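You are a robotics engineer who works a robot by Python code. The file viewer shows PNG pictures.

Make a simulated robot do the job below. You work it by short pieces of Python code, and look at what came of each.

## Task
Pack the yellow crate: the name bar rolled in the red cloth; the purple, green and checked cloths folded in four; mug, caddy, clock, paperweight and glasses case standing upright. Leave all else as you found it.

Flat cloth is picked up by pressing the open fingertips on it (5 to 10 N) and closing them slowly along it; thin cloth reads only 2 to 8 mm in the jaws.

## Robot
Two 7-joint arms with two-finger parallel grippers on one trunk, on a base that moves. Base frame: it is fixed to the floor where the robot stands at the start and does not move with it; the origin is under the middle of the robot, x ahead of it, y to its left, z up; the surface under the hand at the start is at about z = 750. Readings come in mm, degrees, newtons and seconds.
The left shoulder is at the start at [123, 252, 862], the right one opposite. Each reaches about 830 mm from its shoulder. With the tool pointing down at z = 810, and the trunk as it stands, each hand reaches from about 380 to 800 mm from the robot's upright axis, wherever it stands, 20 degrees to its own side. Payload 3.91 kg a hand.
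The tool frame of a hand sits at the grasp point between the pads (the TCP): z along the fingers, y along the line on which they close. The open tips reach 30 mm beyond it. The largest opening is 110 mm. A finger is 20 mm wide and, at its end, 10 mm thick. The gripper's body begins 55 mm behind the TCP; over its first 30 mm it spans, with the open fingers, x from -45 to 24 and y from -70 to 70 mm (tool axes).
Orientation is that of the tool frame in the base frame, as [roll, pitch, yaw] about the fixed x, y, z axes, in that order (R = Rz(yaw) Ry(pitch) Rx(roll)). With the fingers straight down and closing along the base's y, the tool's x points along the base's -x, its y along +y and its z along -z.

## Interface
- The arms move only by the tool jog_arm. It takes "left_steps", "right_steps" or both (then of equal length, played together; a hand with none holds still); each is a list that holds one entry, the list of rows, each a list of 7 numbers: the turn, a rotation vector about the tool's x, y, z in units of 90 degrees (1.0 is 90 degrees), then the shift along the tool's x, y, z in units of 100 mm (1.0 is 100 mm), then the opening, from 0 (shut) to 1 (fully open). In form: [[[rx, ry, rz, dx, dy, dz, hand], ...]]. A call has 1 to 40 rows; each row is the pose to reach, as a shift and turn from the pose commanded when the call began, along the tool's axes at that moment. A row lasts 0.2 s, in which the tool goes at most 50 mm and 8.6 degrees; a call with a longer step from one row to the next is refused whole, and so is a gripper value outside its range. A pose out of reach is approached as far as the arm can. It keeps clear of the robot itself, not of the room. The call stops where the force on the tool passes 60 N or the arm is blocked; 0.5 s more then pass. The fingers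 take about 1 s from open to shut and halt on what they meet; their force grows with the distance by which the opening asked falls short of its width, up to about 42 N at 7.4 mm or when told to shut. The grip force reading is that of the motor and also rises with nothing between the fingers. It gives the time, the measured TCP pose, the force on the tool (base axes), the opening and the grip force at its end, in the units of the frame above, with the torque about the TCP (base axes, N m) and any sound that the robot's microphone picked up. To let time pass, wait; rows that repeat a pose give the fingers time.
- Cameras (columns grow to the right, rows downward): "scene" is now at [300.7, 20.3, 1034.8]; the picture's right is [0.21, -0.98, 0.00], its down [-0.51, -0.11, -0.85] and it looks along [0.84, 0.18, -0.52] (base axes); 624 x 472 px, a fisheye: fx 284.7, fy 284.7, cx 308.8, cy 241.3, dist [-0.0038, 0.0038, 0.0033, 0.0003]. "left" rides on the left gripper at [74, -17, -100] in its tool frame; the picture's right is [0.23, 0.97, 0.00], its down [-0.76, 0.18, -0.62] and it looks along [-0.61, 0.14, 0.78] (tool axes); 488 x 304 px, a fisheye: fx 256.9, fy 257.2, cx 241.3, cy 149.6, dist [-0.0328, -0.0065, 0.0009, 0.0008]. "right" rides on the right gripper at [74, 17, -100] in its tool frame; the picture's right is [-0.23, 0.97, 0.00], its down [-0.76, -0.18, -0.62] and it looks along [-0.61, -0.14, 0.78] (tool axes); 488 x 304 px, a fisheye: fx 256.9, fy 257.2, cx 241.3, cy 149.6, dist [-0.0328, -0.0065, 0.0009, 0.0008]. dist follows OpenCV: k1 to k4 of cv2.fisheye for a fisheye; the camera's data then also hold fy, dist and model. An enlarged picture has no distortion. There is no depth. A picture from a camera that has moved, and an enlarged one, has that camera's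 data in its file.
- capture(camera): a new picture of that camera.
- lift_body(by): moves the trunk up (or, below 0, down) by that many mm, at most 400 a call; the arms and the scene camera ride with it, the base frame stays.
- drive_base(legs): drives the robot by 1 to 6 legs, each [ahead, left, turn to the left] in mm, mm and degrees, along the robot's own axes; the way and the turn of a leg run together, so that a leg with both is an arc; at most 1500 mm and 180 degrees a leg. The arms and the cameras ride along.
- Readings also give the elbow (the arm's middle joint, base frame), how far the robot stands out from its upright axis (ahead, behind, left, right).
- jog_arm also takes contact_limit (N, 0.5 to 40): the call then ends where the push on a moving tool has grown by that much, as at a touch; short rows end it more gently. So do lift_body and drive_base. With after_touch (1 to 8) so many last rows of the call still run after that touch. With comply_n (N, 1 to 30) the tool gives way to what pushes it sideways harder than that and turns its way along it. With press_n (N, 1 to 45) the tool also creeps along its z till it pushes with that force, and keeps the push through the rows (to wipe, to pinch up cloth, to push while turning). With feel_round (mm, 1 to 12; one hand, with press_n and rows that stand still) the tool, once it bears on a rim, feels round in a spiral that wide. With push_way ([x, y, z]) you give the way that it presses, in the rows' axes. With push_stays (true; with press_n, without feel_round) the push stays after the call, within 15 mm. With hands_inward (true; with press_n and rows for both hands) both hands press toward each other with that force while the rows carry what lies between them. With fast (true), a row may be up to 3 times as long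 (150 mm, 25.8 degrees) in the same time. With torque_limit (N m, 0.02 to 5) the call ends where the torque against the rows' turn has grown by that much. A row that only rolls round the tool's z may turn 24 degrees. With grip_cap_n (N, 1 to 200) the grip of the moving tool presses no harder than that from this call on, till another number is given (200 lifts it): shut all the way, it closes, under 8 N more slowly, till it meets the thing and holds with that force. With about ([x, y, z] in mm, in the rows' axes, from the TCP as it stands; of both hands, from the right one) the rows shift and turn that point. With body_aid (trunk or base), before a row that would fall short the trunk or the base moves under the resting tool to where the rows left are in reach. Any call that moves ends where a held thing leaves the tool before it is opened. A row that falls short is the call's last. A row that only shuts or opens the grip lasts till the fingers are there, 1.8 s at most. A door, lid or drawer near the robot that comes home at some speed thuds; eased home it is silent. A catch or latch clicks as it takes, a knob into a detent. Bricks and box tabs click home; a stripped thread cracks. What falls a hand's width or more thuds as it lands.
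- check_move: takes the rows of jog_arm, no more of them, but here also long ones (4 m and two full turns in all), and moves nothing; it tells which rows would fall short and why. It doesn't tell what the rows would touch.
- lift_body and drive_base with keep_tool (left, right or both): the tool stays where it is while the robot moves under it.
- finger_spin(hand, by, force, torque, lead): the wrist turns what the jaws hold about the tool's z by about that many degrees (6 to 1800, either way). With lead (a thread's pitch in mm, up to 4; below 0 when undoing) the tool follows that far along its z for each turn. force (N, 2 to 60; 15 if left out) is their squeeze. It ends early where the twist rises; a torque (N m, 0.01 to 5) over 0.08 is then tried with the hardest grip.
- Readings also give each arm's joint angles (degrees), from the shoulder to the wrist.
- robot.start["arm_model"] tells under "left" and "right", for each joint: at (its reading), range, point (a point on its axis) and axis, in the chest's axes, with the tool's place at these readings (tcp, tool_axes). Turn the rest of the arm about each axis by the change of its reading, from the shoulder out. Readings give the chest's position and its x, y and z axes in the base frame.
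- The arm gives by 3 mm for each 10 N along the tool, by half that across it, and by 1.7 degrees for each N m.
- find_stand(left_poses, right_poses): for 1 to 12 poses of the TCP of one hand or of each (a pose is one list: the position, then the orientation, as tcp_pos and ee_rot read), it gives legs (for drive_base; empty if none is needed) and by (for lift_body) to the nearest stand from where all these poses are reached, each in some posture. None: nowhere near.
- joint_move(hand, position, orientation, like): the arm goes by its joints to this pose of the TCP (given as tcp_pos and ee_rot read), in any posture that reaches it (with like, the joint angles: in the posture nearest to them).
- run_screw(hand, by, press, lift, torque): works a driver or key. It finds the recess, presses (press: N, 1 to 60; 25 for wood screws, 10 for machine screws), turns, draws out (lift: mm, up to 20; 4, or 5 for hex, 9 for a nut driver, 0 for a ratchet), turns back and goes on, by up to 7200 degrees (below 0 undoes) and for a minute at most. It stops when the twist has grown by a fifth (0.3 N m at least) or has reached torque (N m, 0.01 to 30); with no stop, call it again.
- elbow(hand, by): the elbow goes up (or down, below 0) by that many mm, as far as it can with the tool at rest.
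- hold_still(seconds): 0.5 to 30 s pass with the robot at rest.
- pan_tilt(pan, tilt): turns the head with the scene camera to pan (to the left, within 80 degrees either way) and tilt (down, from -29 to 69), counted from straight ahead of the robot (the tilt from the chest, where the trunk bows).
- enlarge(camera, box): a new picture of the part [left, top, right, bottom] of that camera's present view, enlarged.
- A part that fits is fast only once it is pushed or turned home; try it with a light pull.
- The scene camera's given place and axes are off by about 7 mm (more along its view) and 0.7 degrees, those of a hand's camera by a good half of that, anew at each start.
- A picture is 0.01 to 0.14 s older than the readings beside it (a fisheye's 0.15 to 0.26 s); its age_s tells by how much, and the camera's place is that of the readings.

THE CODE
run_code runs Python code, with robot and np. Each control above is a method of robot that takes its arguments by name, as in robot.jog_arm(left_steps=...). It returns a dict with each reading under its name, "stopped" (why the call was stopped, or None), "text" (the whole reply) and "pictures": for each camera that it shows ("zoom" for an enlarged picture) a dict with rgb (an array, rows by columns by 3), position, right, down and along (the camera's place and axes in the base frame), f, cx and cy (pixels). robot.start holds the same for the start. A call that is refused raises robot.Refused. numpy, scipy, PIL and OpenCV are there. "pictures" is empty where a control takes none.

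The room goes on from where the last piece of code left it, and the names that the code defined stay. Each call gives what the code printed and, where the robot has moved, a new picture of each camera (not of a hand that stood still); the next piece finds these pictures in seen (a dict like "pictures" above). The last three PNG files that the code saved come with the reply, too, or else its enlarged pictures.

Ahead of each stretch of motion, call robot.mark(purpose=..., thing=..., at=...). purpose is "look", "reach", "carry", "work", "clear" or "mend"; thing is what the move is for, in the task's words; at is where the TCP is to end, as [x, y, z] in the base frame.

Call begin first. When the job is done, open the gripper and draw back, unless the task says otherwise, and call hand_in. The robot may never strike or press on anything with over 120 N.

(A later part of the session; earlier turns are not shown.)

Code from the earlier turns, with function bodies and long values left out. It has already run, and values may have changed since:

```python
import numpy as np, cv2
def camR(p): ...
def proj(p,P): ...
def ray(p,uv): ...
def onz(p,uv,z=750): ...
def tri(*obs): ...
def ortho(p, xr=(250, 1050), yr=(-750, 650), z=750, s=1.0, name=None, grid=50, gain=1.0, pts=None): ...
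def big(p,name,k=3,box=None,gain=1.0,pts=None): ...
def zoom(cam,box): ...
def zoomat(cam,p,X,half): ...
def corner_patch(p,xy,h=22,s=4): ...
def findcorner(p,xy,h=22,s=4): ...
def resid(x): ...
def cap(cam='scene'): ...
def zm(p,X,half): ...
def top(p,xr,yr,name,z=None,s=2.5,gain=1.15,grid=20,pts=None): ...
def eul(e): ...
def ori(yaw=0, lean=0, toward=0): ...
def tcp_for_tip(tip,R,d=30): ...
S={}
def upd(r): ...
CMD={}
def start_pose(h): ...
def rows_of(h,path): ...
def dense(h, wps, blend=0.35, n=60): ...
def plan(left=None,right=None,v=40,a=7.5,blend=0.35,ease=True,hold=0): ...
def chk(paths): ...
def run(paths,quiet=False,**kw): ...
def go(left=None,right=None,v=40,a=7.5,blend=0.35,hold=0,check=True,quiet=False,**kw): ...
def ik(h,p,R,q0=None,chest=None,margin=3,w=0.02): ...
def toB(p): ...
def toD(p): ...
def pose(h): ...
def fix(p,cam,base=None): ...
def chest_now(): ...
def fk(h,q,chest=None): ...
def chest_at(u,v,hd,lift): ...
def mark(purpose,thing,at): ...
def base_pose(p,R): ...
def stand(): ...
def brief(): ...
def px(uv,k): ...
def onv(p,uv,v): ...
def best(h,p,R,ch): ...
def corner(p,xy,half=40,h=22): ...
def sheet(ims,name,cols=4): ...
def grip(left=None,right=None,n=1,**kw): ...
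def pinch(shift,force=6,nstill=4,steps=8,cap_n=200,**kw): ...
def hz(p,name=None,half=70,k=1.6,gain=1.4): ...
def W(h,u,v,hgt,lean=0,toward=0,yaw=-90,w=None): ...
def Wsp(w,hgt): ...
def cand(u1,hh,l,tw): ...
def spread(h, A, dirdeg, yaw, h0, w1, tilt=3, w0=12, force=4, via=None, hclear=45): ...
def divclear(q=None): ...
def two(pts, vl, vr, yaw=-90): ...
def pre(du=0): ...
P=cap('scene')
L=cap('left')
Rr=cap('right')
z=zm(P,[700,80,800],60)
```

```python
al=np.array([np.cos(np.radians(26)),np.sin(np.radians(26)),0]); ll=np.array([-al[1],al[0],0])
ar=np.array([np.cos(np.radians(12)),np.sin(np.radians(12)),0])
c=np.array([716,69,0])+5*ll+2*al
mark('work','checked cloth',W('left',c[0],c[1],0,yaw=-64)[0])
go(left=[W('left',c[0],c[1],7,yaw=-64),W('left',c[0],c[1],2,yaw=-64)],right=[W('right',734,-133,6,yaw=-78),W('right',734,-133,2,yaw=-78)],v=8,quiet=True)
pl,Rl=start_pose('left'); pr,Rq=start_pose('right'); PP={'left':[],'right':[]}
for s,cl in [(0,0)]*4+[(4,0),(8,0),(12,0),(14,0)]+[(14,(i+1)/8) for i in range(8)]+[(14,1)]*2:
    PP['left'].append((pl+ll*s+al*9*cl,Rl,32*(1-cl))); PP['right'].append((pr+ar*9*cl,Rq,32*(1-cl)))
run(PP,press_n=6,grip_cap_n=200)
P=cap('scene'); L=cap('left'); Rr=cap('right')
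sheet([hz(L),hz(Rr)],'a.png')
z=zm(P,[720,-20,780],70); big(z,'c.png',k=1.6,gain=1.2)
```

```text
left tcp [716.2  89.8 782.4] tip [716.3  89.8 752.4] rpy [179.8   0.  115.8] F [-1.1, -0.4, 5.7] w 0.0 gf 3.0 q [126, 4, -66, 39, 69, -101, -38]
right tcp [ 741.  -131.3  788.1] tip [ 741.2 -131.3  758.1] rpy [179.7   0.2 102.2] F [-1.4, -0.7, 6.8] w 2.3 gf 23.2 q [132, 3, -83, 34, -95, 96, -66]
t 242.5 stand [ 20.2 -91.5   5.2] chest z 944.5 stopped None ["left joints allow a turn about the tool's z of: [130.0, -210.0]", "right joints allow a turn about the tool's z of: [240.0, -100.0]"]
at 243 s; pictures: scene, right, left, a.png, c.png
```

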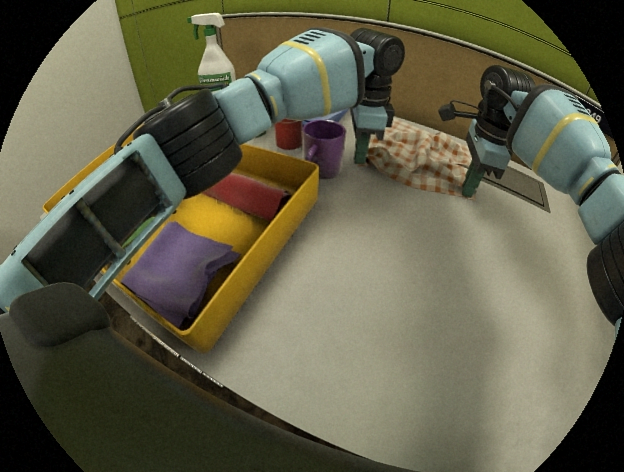

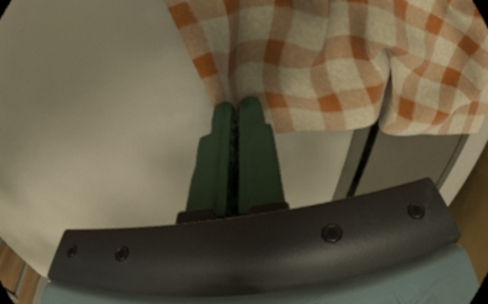

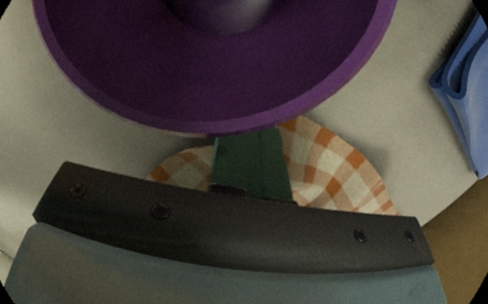

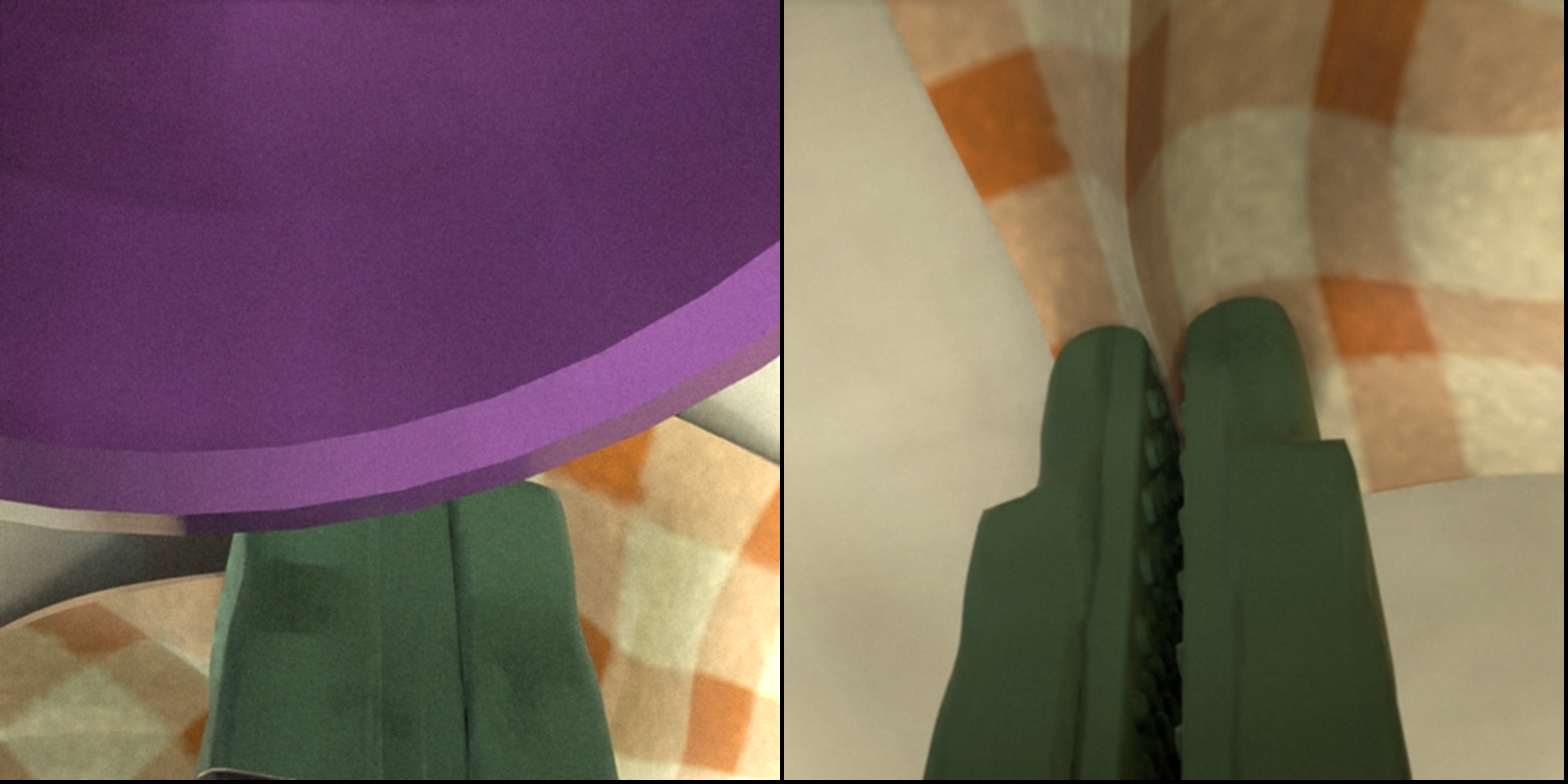

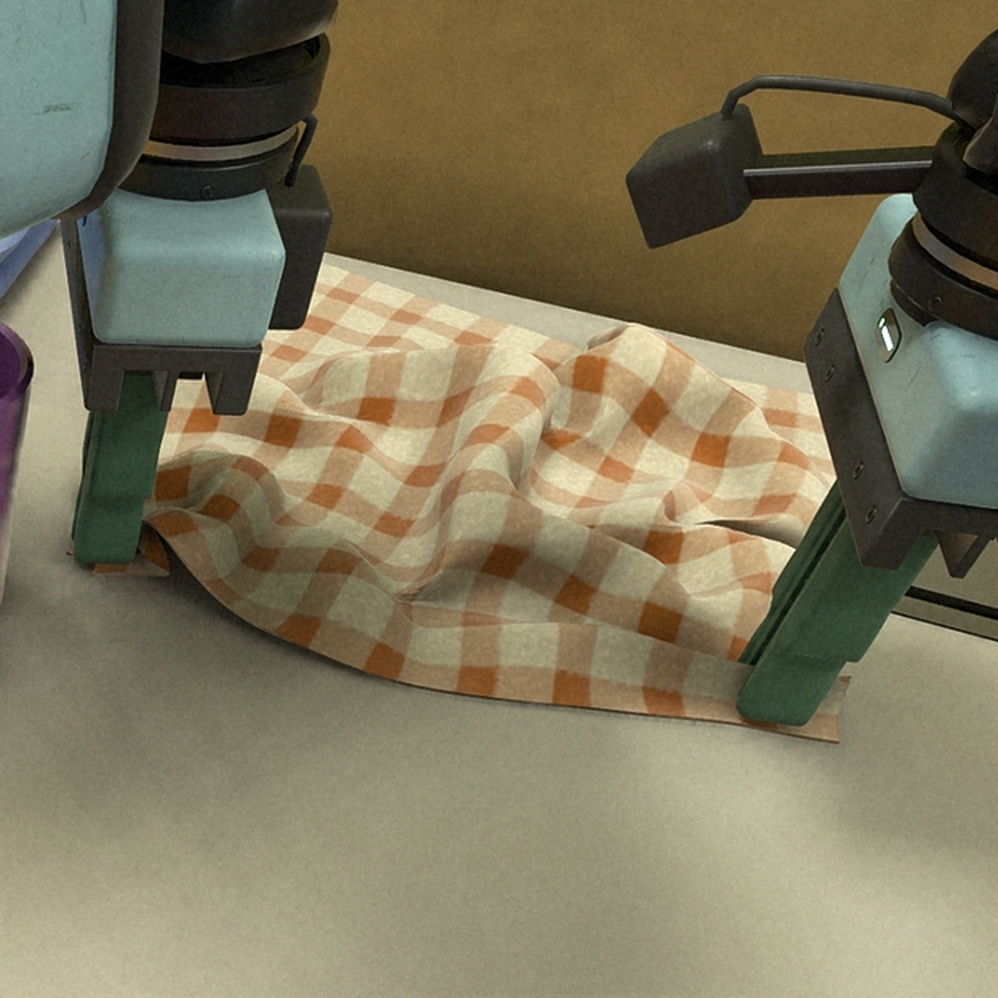

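```python
mark('mend','checked cloth',W('left',712,72,32,yaw=-64)[0])
go(left=[W('left',716,89,16,yaw=-64,w=0),W('left',712,72,34,yaw=-64,w=32)],v=18)
P=cap('scene'); L=cap('left')
top(L,(640,830),(-40,150),'a.png',z=751,s=4,grid=10)
hz(L,'b.png')
z=zm(P,[720,30,770],45); big(z,'c.png',k=1.6,gain=1.2)
```

```text
left tcp [712.8  73.2 812.3] tip [712.7  73.1 782.3] rpy [-179.8   -0.   116.3] F [0.1, 0.1, 0.1] w 32.4 gf 0.0 q [128, 2, -65, 37, 69, -104, -36]
right tcp [ 741.4 -130.9  788.1] tip [ 741.6 -131.   758.1] rpy [179.7   0.2 102.2] F [-1.2, -0.8, 7.0] w 2.3 gf 22.9 q [132, 3, -83, 34, -95, 96, -66]
t 244.0 stand [ 20.2 -91.5   5.2] chest z 944.4 stopped None ["left joints allow a turn about the tool's z of: [130.0, -210.0]"]
at 244 s; pictures: scene, left, a.png, b.png, c.png
```

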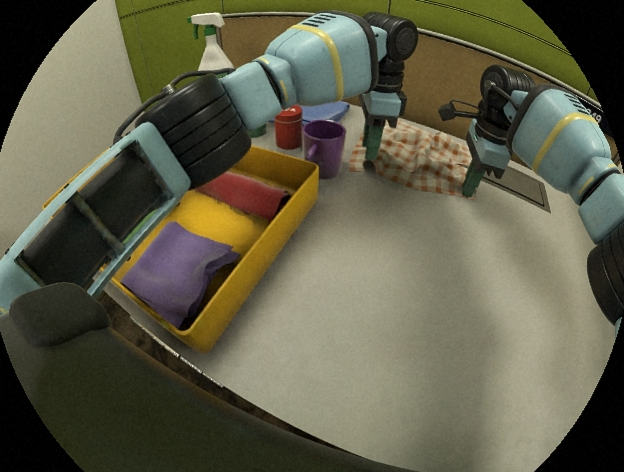

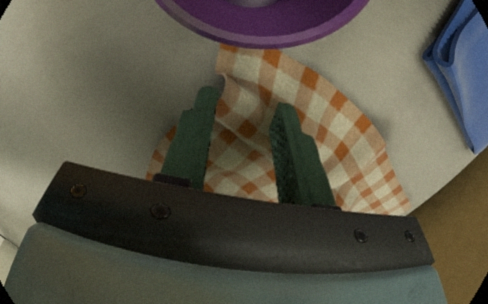

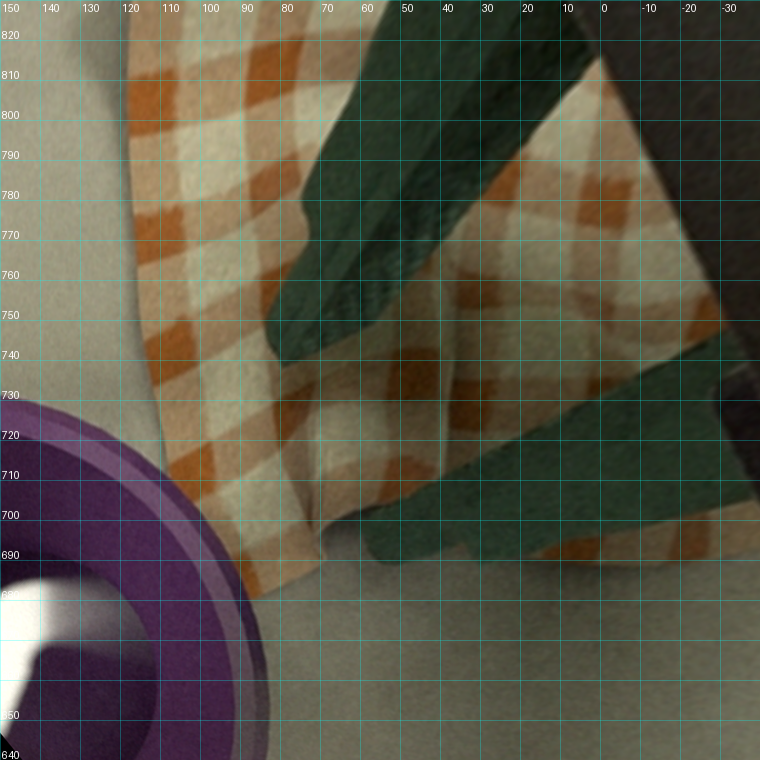

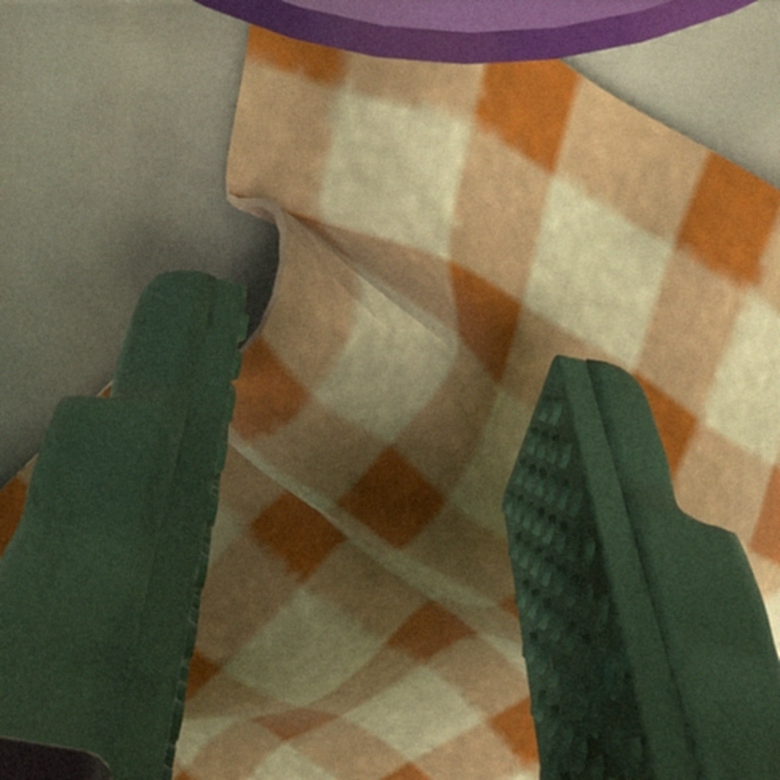

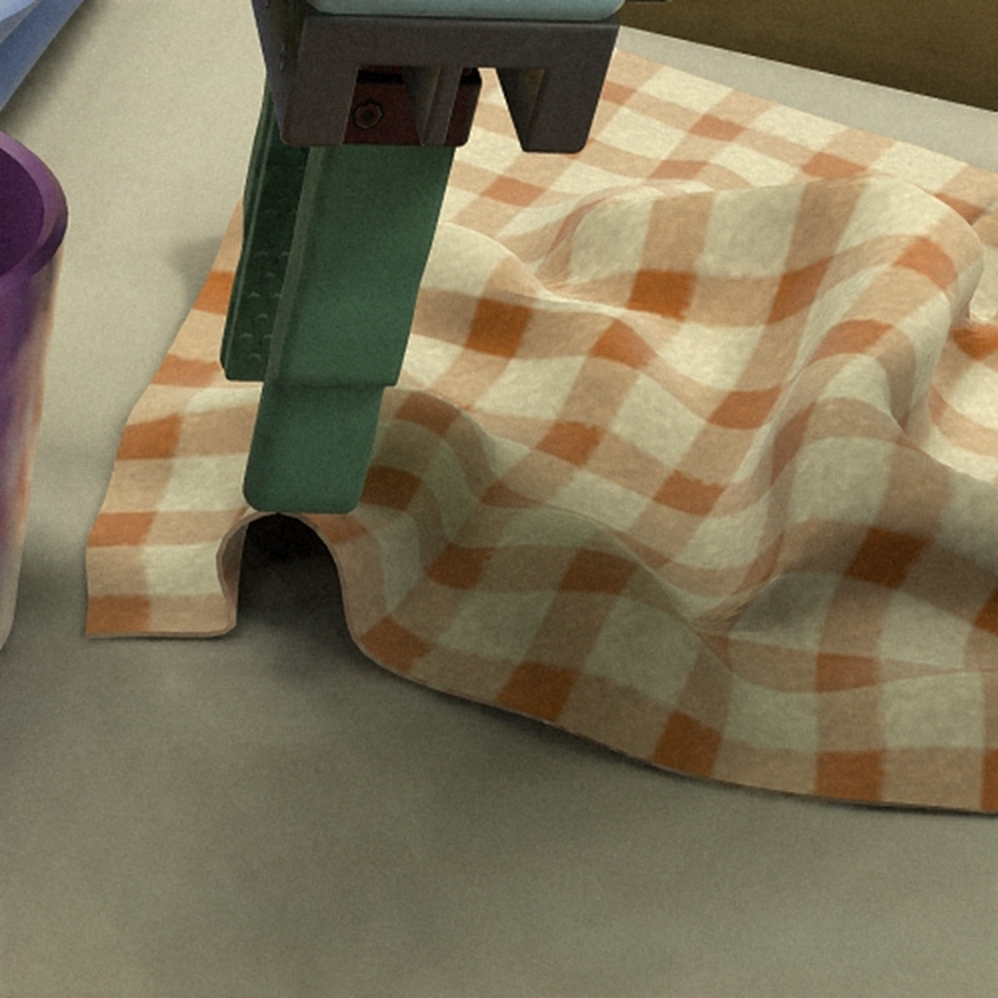

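```python
mark('mend','checked cloth',W('right',722,-192,8,yaw=-82)[0])
go(right=[W('right',738,-138,9,yaw=-78),W('right',722,-192,8,yaw=-82)],v=16)
P=cap('scene'); L=cap('left')
top(L,(620,830),(-60,150),'a.png',z=751,s=4,grid=10)
top(P,(620,980),(-260,160),'b.png',s=3,grid=20)
z=zm(P,[720,10,770],45); big(z,'c.png',k=1.6,gain=1.2)
```

```text
left tcp [712.8  73.6 810.8] tip [712.7  73.5 780.8] rpy [-179.8   -0.   116.3] F [-0.1, -0.2, 0.2] w 32.4 gf 0.0 q [128, 2, -65, 38, 69, -104, -36]
right tcp [ 722.2 -192.3  790.1] tip [ 722.1 -192.1  760.1] rpy [-179.8   -0.3   97.9] F [-0.2, -0.1, 0.0] w 2.3 gf 22.9 q [130, 18, -82, 55, -94, 98, -56]
t 245.6 stand [ 20.2 -91.5   5.2] chest z 944.3 stopped None ["right joints allow a turn about the tool's z of: [230.0, -110.0]"]
at 246 s; pictures: scene, right, a.png, b.png, c.png
```

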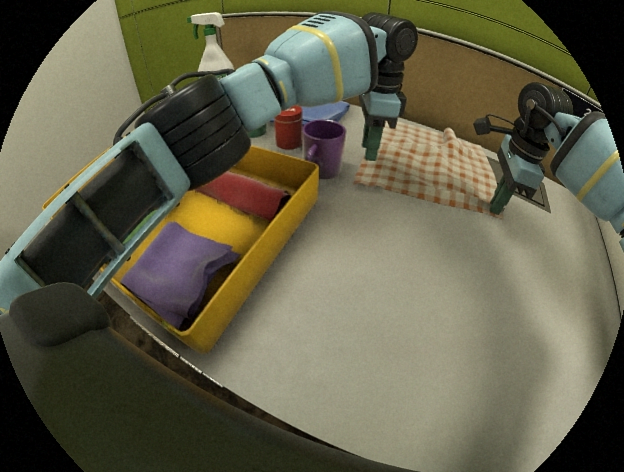

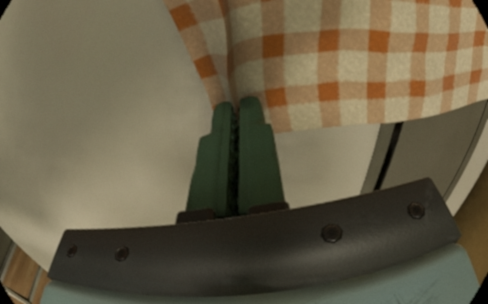

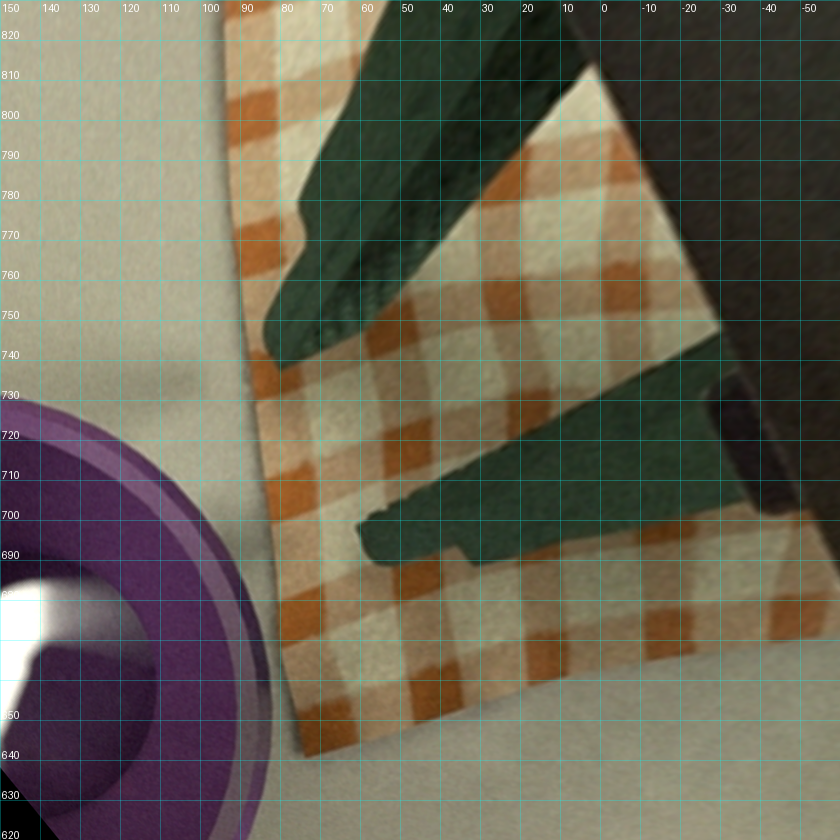

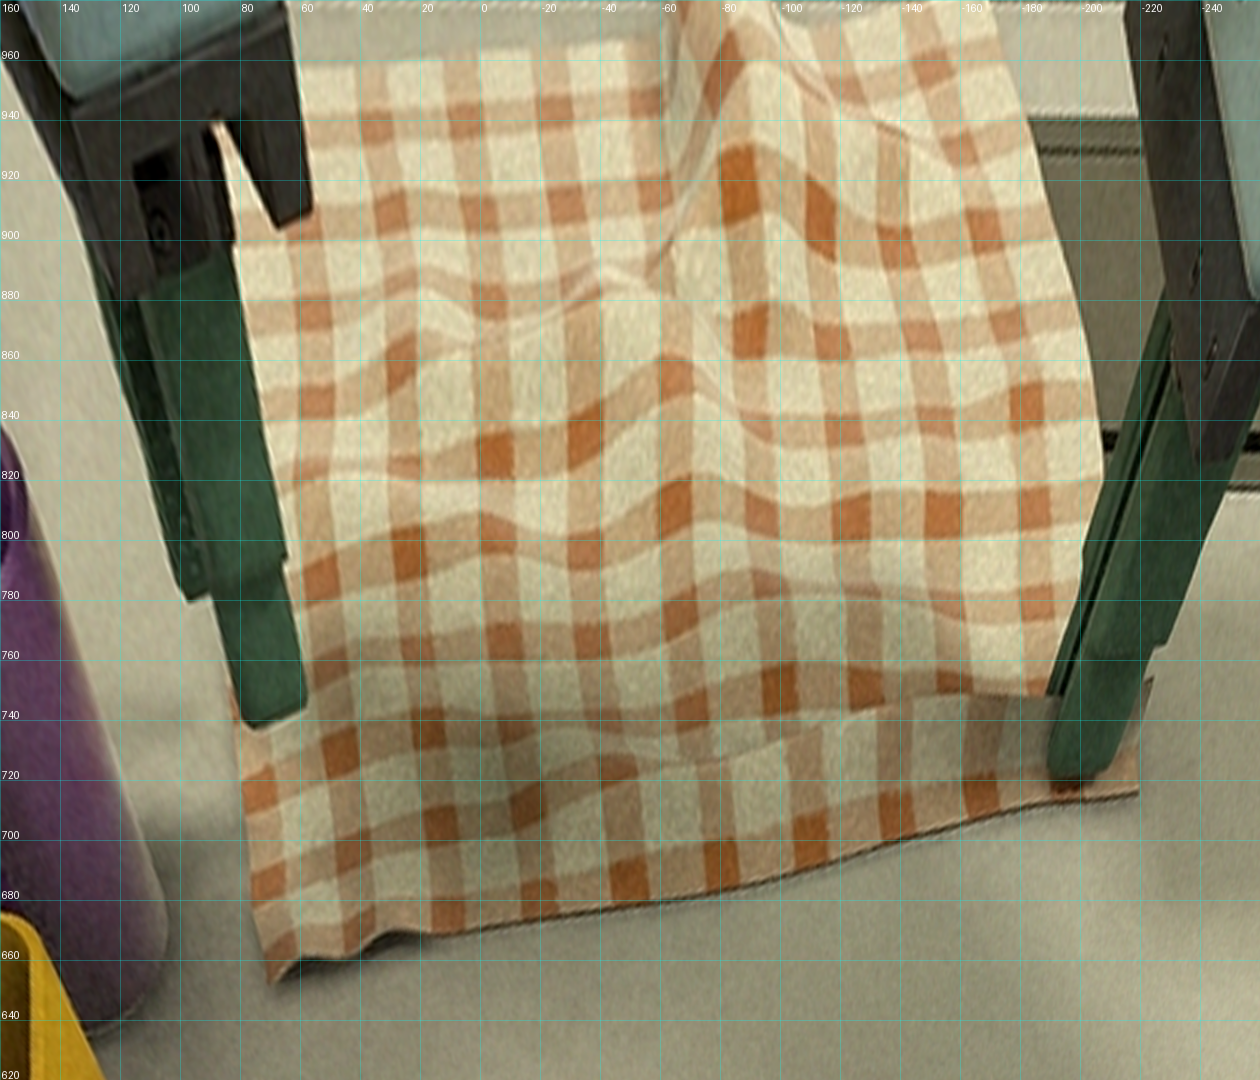

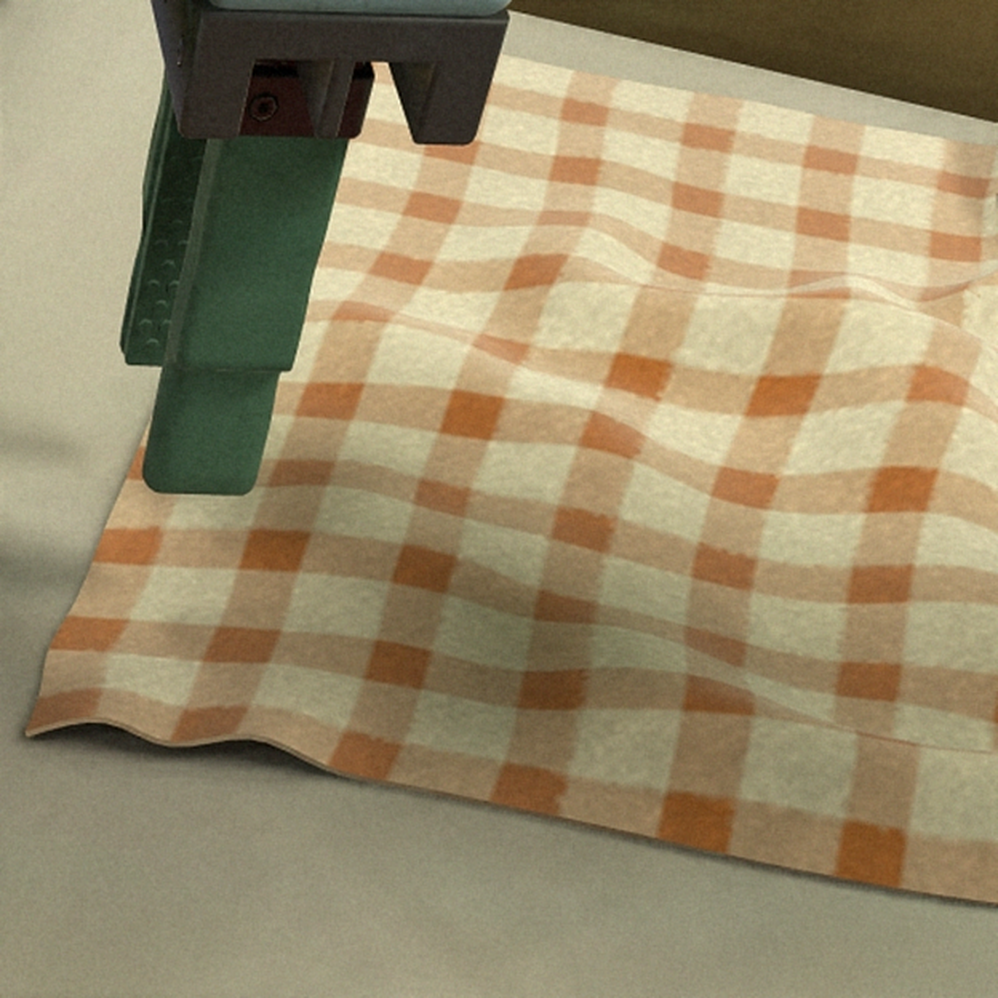

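```python
mark('mend','checked cloth',W('left',672,59,0,yaw=-78)[0])
go(left=[W('left',676,60,28,yaw=-77,w=32),W('left',672.5,59,14,yaw=-78,w=32),W('left',672.5,59,4,yaw=-78,w=32)],v=18)
L=cap('left'); a=hz(L)
pinch({'left':ar*9})
P=cap('scene'); L=cap('left')
sheet([a,hz(L)],'a.png')
z=zm(P,[700,-50,780],80); big(z,'c.png',k=1.6,gain=1.2)
```

```text
left tcp [673.2  59.6 782.6] tip [673.1  59.5 752.6] rpy [-179.9    0.1  102.2] F [0.0, -0.1, 2.2] w 32.4 gf 0.1 q [121, 10, -65, 59, 70, -106, -38]
right tcp [ 722.1 -192.1  790.2] tip [ 722.  -192.   760.2] rpy [-179.8   -0.2   97.9] F [-0.2, -0.1, 0.0] w 2.3 gf 22.7 q [130, 18, -82, 55, -94, 98, -56]
t 246.9 stand [ 20.2 -91.5   5.2] chest z 944.4 stopped None ["left joints allow a turn about the tool's z of: [130.0, -210.0]"]
left tcp [681.8  60.6 782.3] tip [681.8  60.4 752.3] rpy [-179.9    0.4  101.9] F [-1.1, -1.1, 6.3] w 1.2 gf 1.8 q [122, 8, -65, 56, 70, -105, -40]
right tcp [ 722.  -192.   790.2] tip [ 721.9 -191.9  760.2] rpy [-179.8   -0.3   97.9] F [-0.1, 0.7, -0.1] w 2.3 gf 23.2 q [130, 18, -82, 55, -94, 98, -56]
t 249.9 stand [ 20.2 -91.5   5.2] chest z 944.4 stopped None ["left joints allow a turn about the tool's z of: [130.0, -220.0]"]
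at 250 s; pictures: scene, left, a.png, c.png
```

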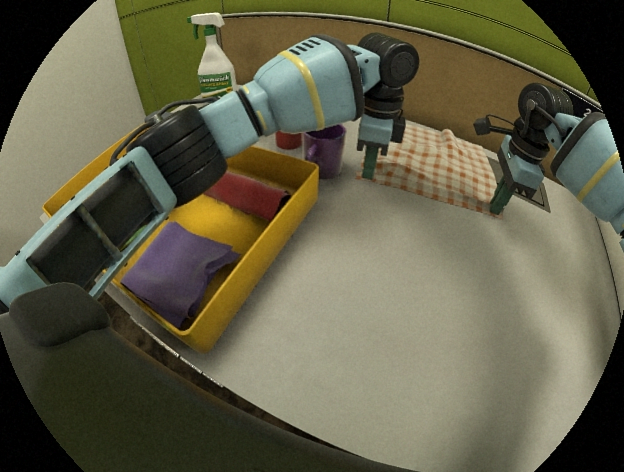

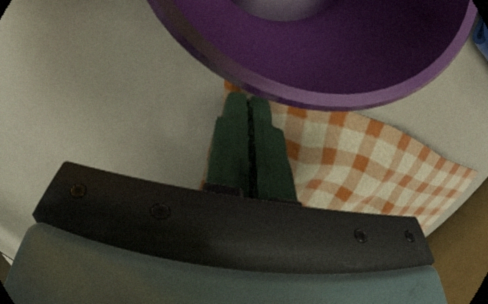

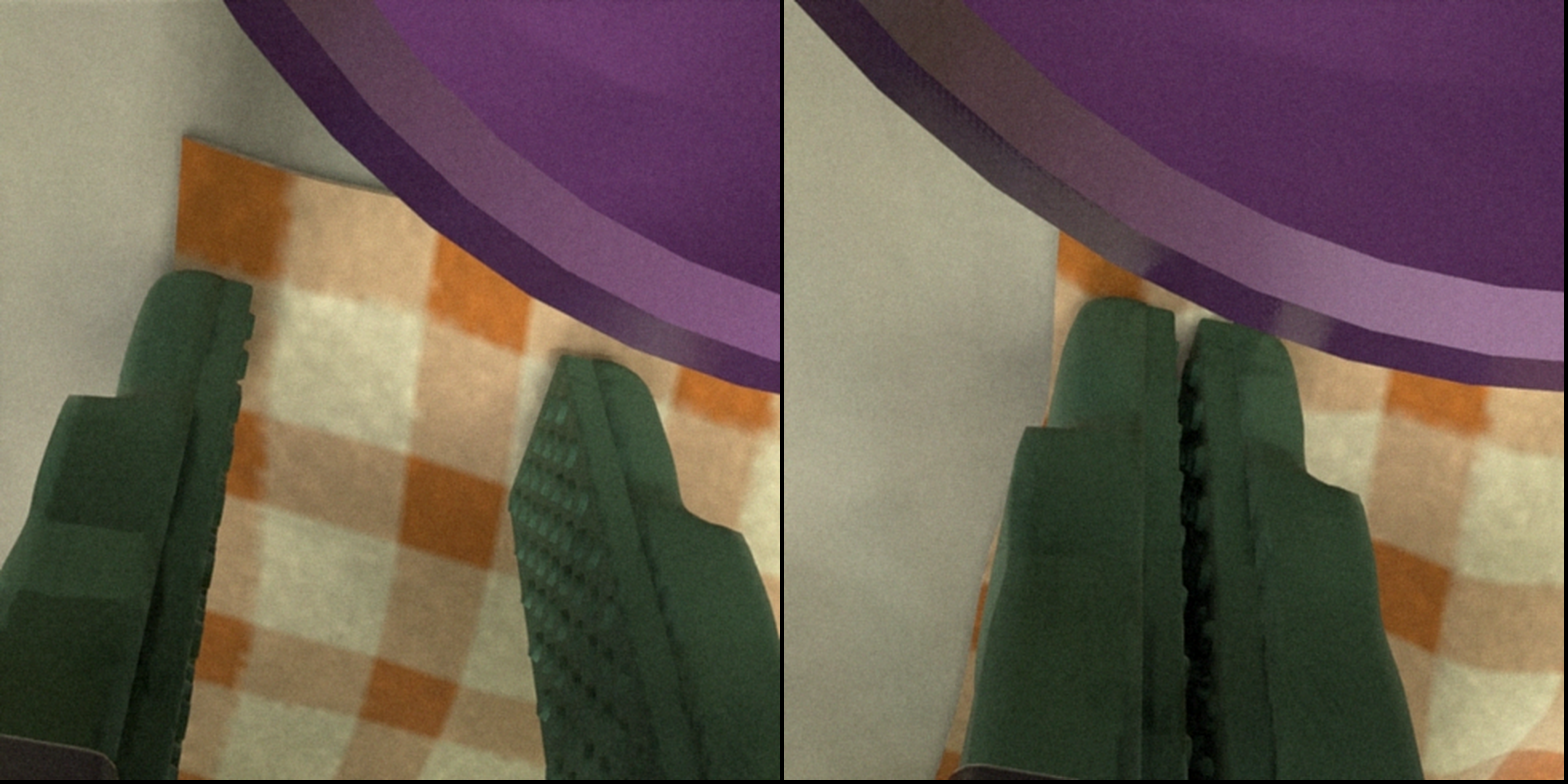

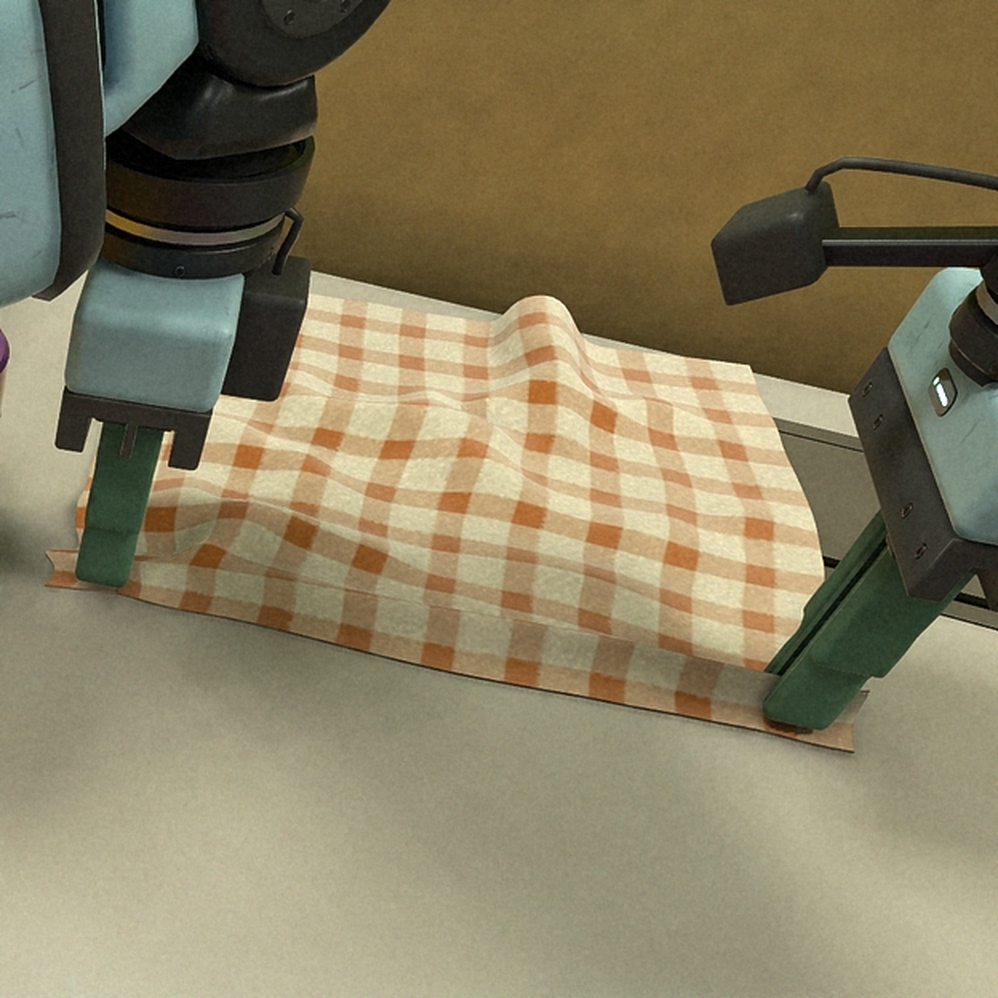

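```python
r=upd(robot.hold_still(seconds=0.5)); brief()
P=cap('scene'); L=cap('left')
z=zm(P,[680,60,765],22); a=big(z,None,k=1.3,gain=1.4)
sheet([a,hz(L,half=40)],'a.png')
```

```text
left tcp [681.8  60.6 782.3] tip [681.8  60.3 752.3] rpy [-179.9    0.5  101.9] F [-1.0, -1.2, 6.1] w 1.2 gf 1.6 q [122, 8, -65, 56, 70, -105, -40]
right tcp [ 722.  -192.   790.2] tip [ 721.9 -191.9  760.2] rpy [-179.8   -0.3   97.9] F [-0.1, 0.8, -0.1] w 2.3 gf 23.2 q [130, 18, -82, 55, -94, 98, -56]
t 250.4 stand [ 20.2 -91.5   5.2] chest z 944.4 stopped None []
at 250 s; pictures: scene, a.png
```

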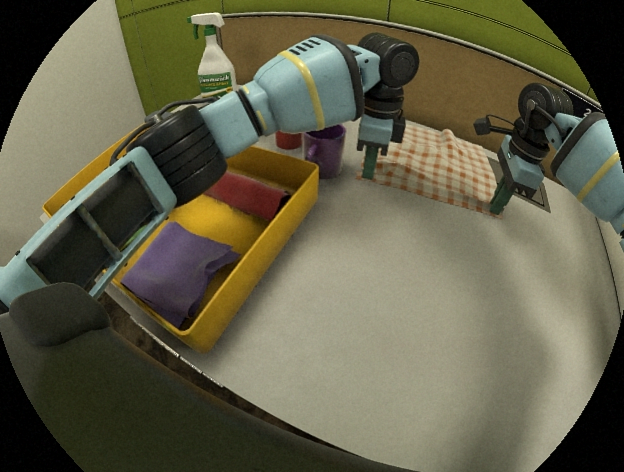

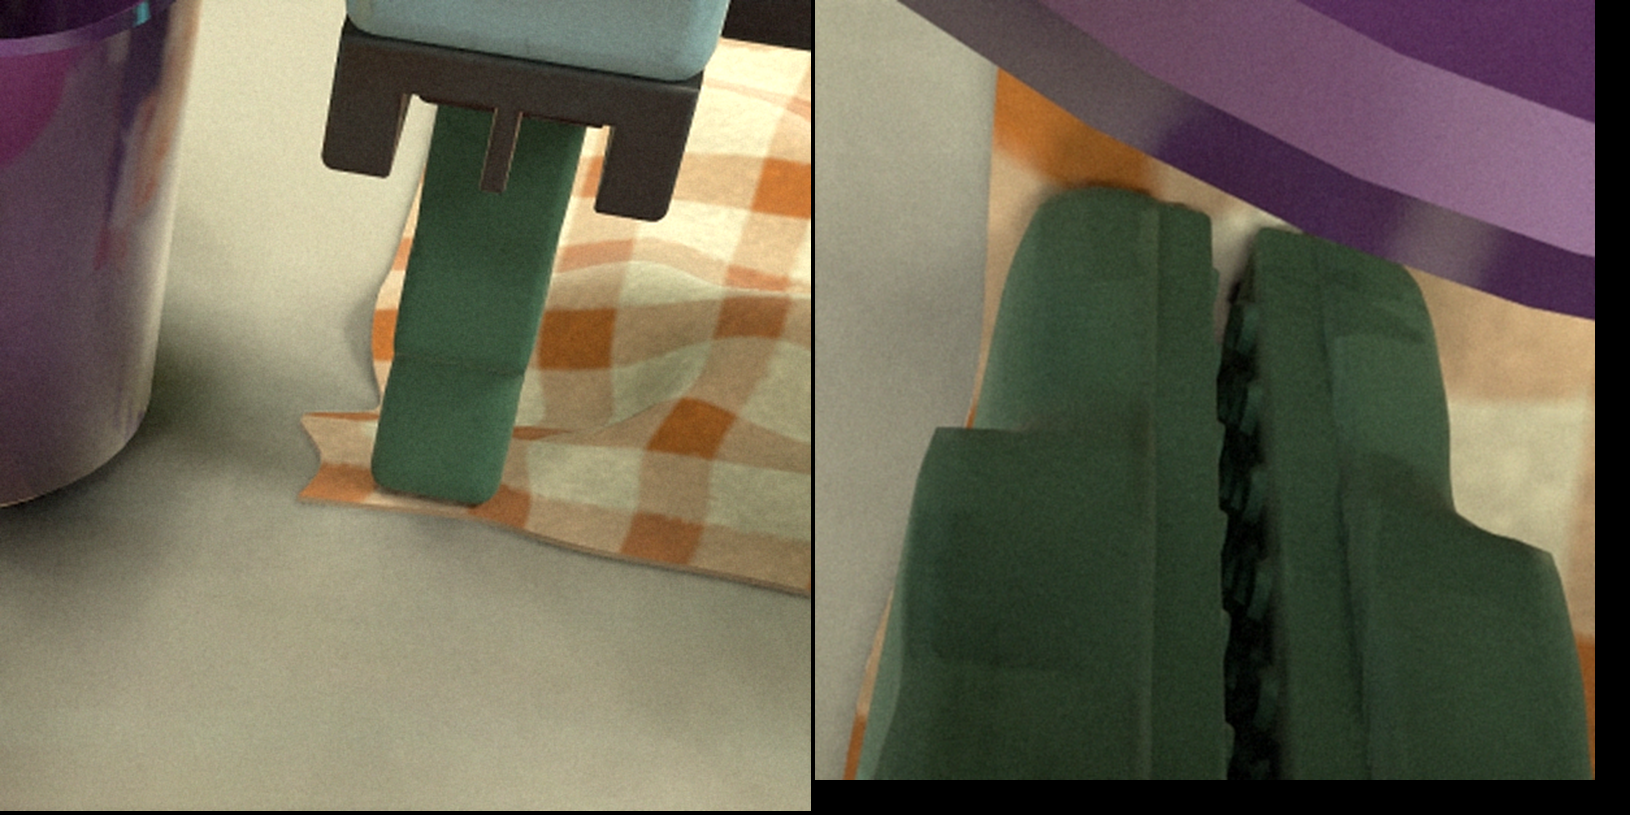

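```python
mark('carry','checked cloth',W('left',590,36,30)[0])
go(left=[W('left',672,56,14,yaw=-80),W('left',590,36,30)],right=[W('right',706,-196,14,yaw=-82),W('right',589,-218,30)],v=22)
P=cap('scene'); L=cap('left'); Rr=cap('right')
sheet([hz(L),hz(Rr)],'a.png')
top(P,(540,980),(-280,120),'b.png',s=2.6,grid=20)
print(toD(S['left_elbow']),toD(S['right_elbow']))
```

```text
left tcp [591.1  36.1 809.4] tip [590.9  36.3 779.4] rpy [-179.7   -0.3   90.5] F [0.0, -0.1, 0.5] w 0.8 gf 0.0 q [129, 19, -77, 84, 88, -103, -30]
right tcp [ 589.3 -217.9  812. ] tip [ 589.2 -217.8  782. ] rpy [-179.9   -0.2   89.9] F [-0.2, -0.1, 0.0] w 2.3 gf 22.7 q [130, 37, -78, 99, -88, 102, -23]
t 253.0 stand [ 20.2 -91.5   5.2] chest z 944.0 stopped None ["left joints allow a turn about the tool's z of: [140.0, -200.0]", "right joints allow a turn about the tool's z of: [190.0, -140.0]"]
[415.9 279.9 933. ] [ 443.5 -482.9  938.1]
at 253 s; pictures: scene, right, left, a.png, b.png
```

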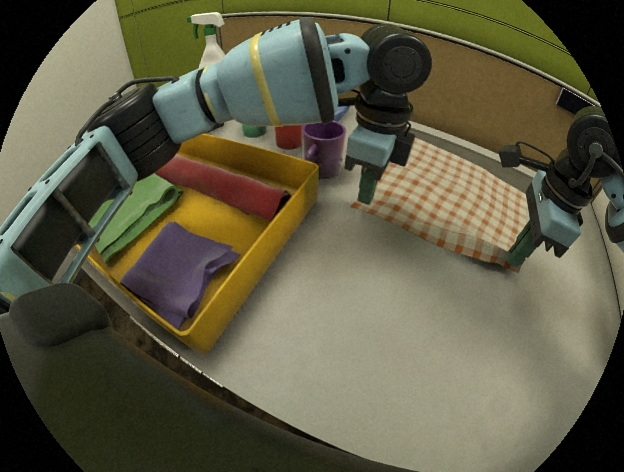

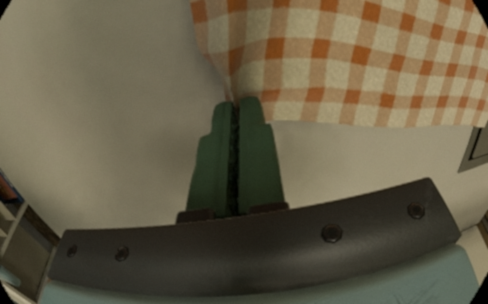

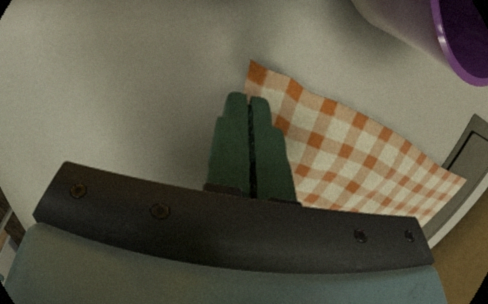

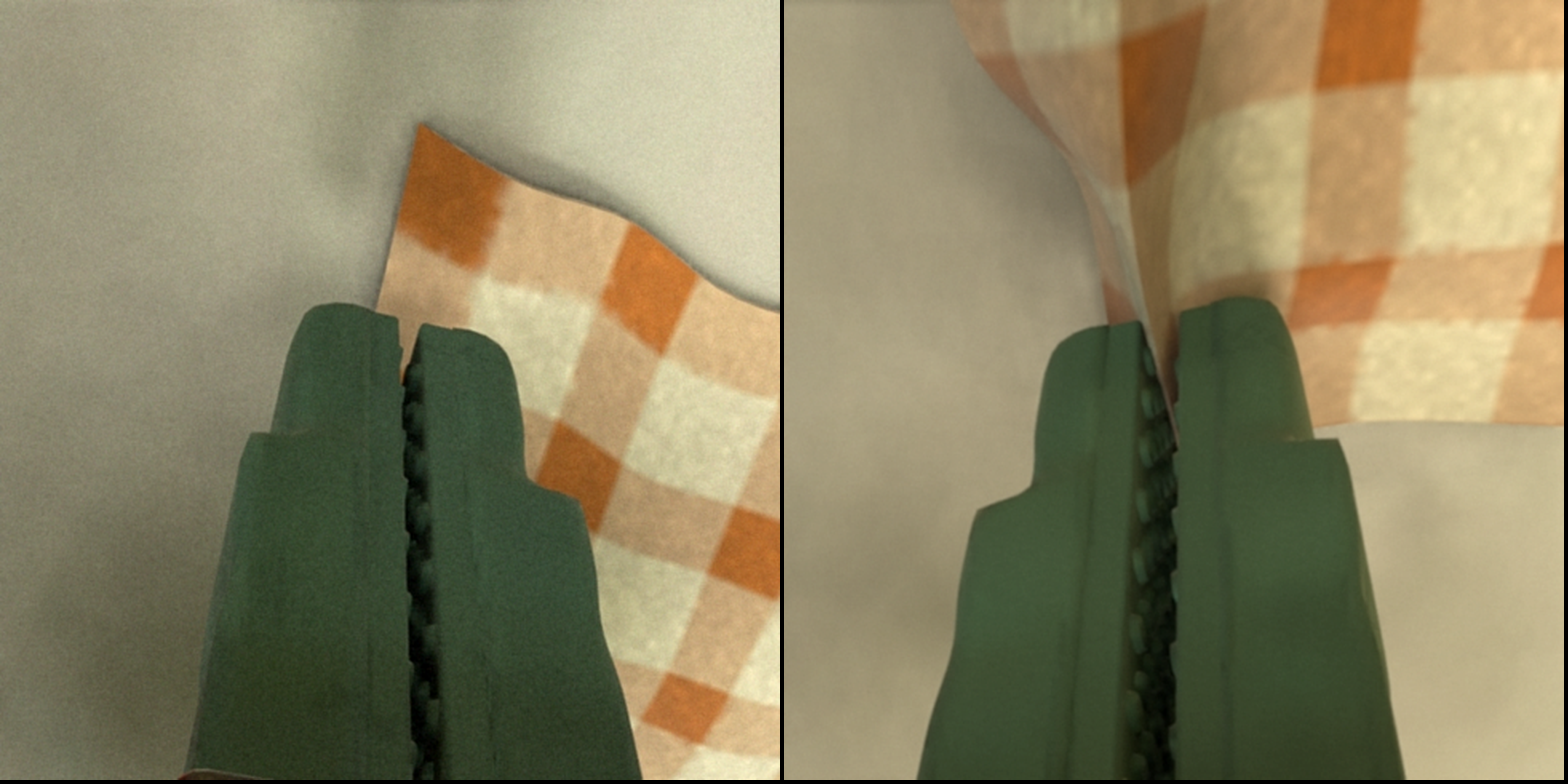

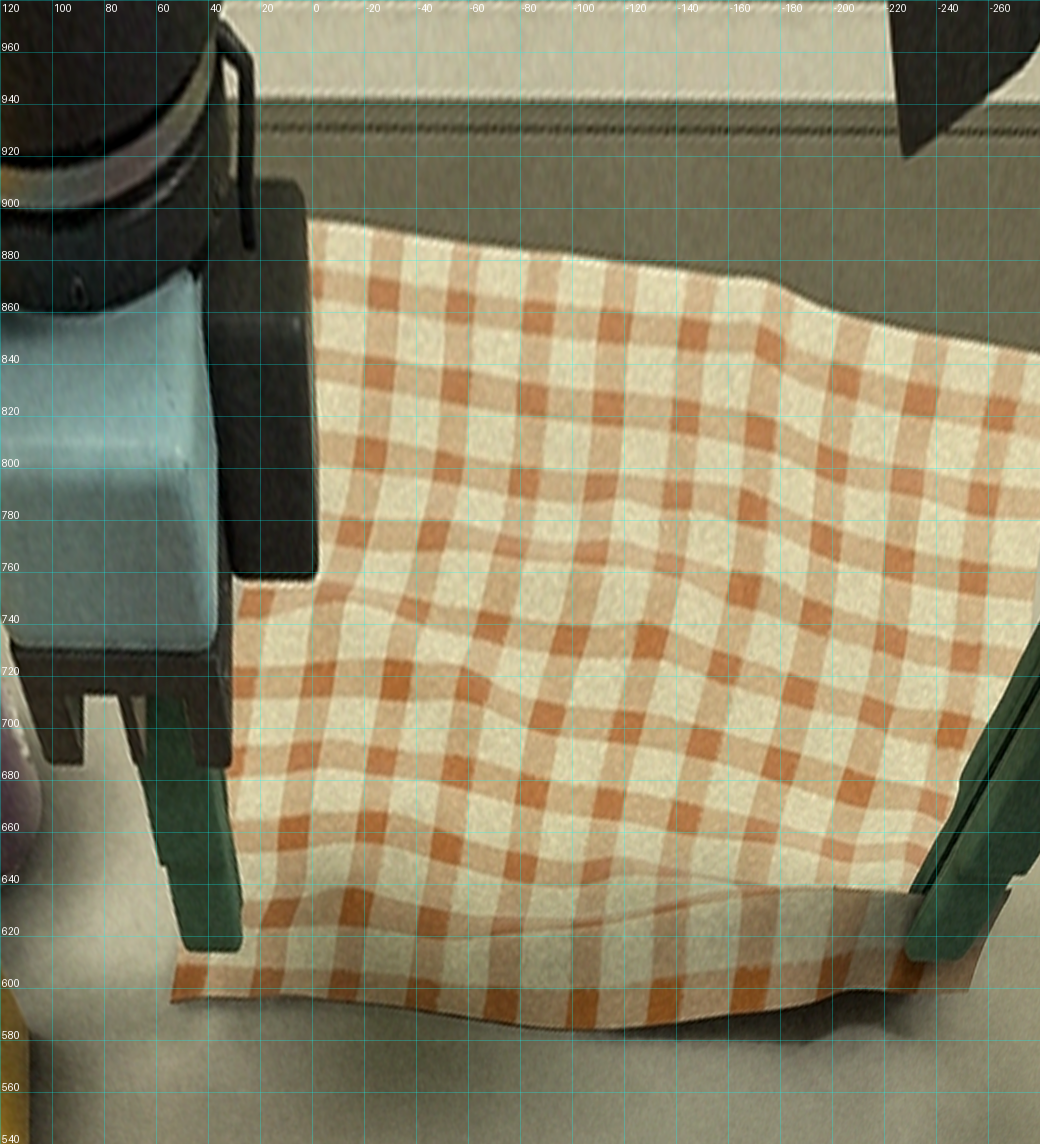

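```python
top(L,(560,720),(-50,110),'a.png',z=751,s=5,grid=10)
print(S['text'])
big(P,'b.png',k=2)
```

```text
t: 253.0
left_tcp_pos: [591.4, -31.0, 809.4]
left_ee_rot: [-179.7, -0.3, 84.0]
left_ft_force: [0.0, -0.1, 0.5]
left_torque: [0.01, 0.01, 0.01]
left_width: 0.8
left_finger_force: 0.0
left_joint angles: [128.6, 18.7, -76.9, 84.3, 88.0, -103.1, -29.5]
left_elbow: [444.9, 231.0, 933.0]
right_tcp_pos: [560.8, -283.2, 812.0]
right_ee_rot: [-179.9, -0.2, 83.4]
right_ft_force: [-0.2, -0.1, 0.0]
right_torque: [0.01, -0.01, 0.03]
right_width: 2.3
right_finger_force: 22.7
right_joint angles: [129.6, 37.4, -78.1, 98.7, -87.9, 101.7, -23.1]
right_elbow: [386.0, -530.0, 938.1]
left joints allow a turn about the tool's z of: [140.0, -200.0]
right joints allow a turn about the tool's z of: [190.0, -140.0]
trunk travel left (down, up): [-192.0, 322.0]
robot x, y, heading: [9.7, -93.2, -1.3]
stands out: [640.0, 320.0, 400.0, 500.0]
chest position: [97.9, -92.4, 944.0]
chest axes: [[0.7716, -0.0172, -0.6359], [0.0223, 0.9998, 0.0], [0.6357, -0.0142, 0.7718]]
head pan, tilt: [22.0, 52.0]
at 253 s; pictures: a.png, b.png
```

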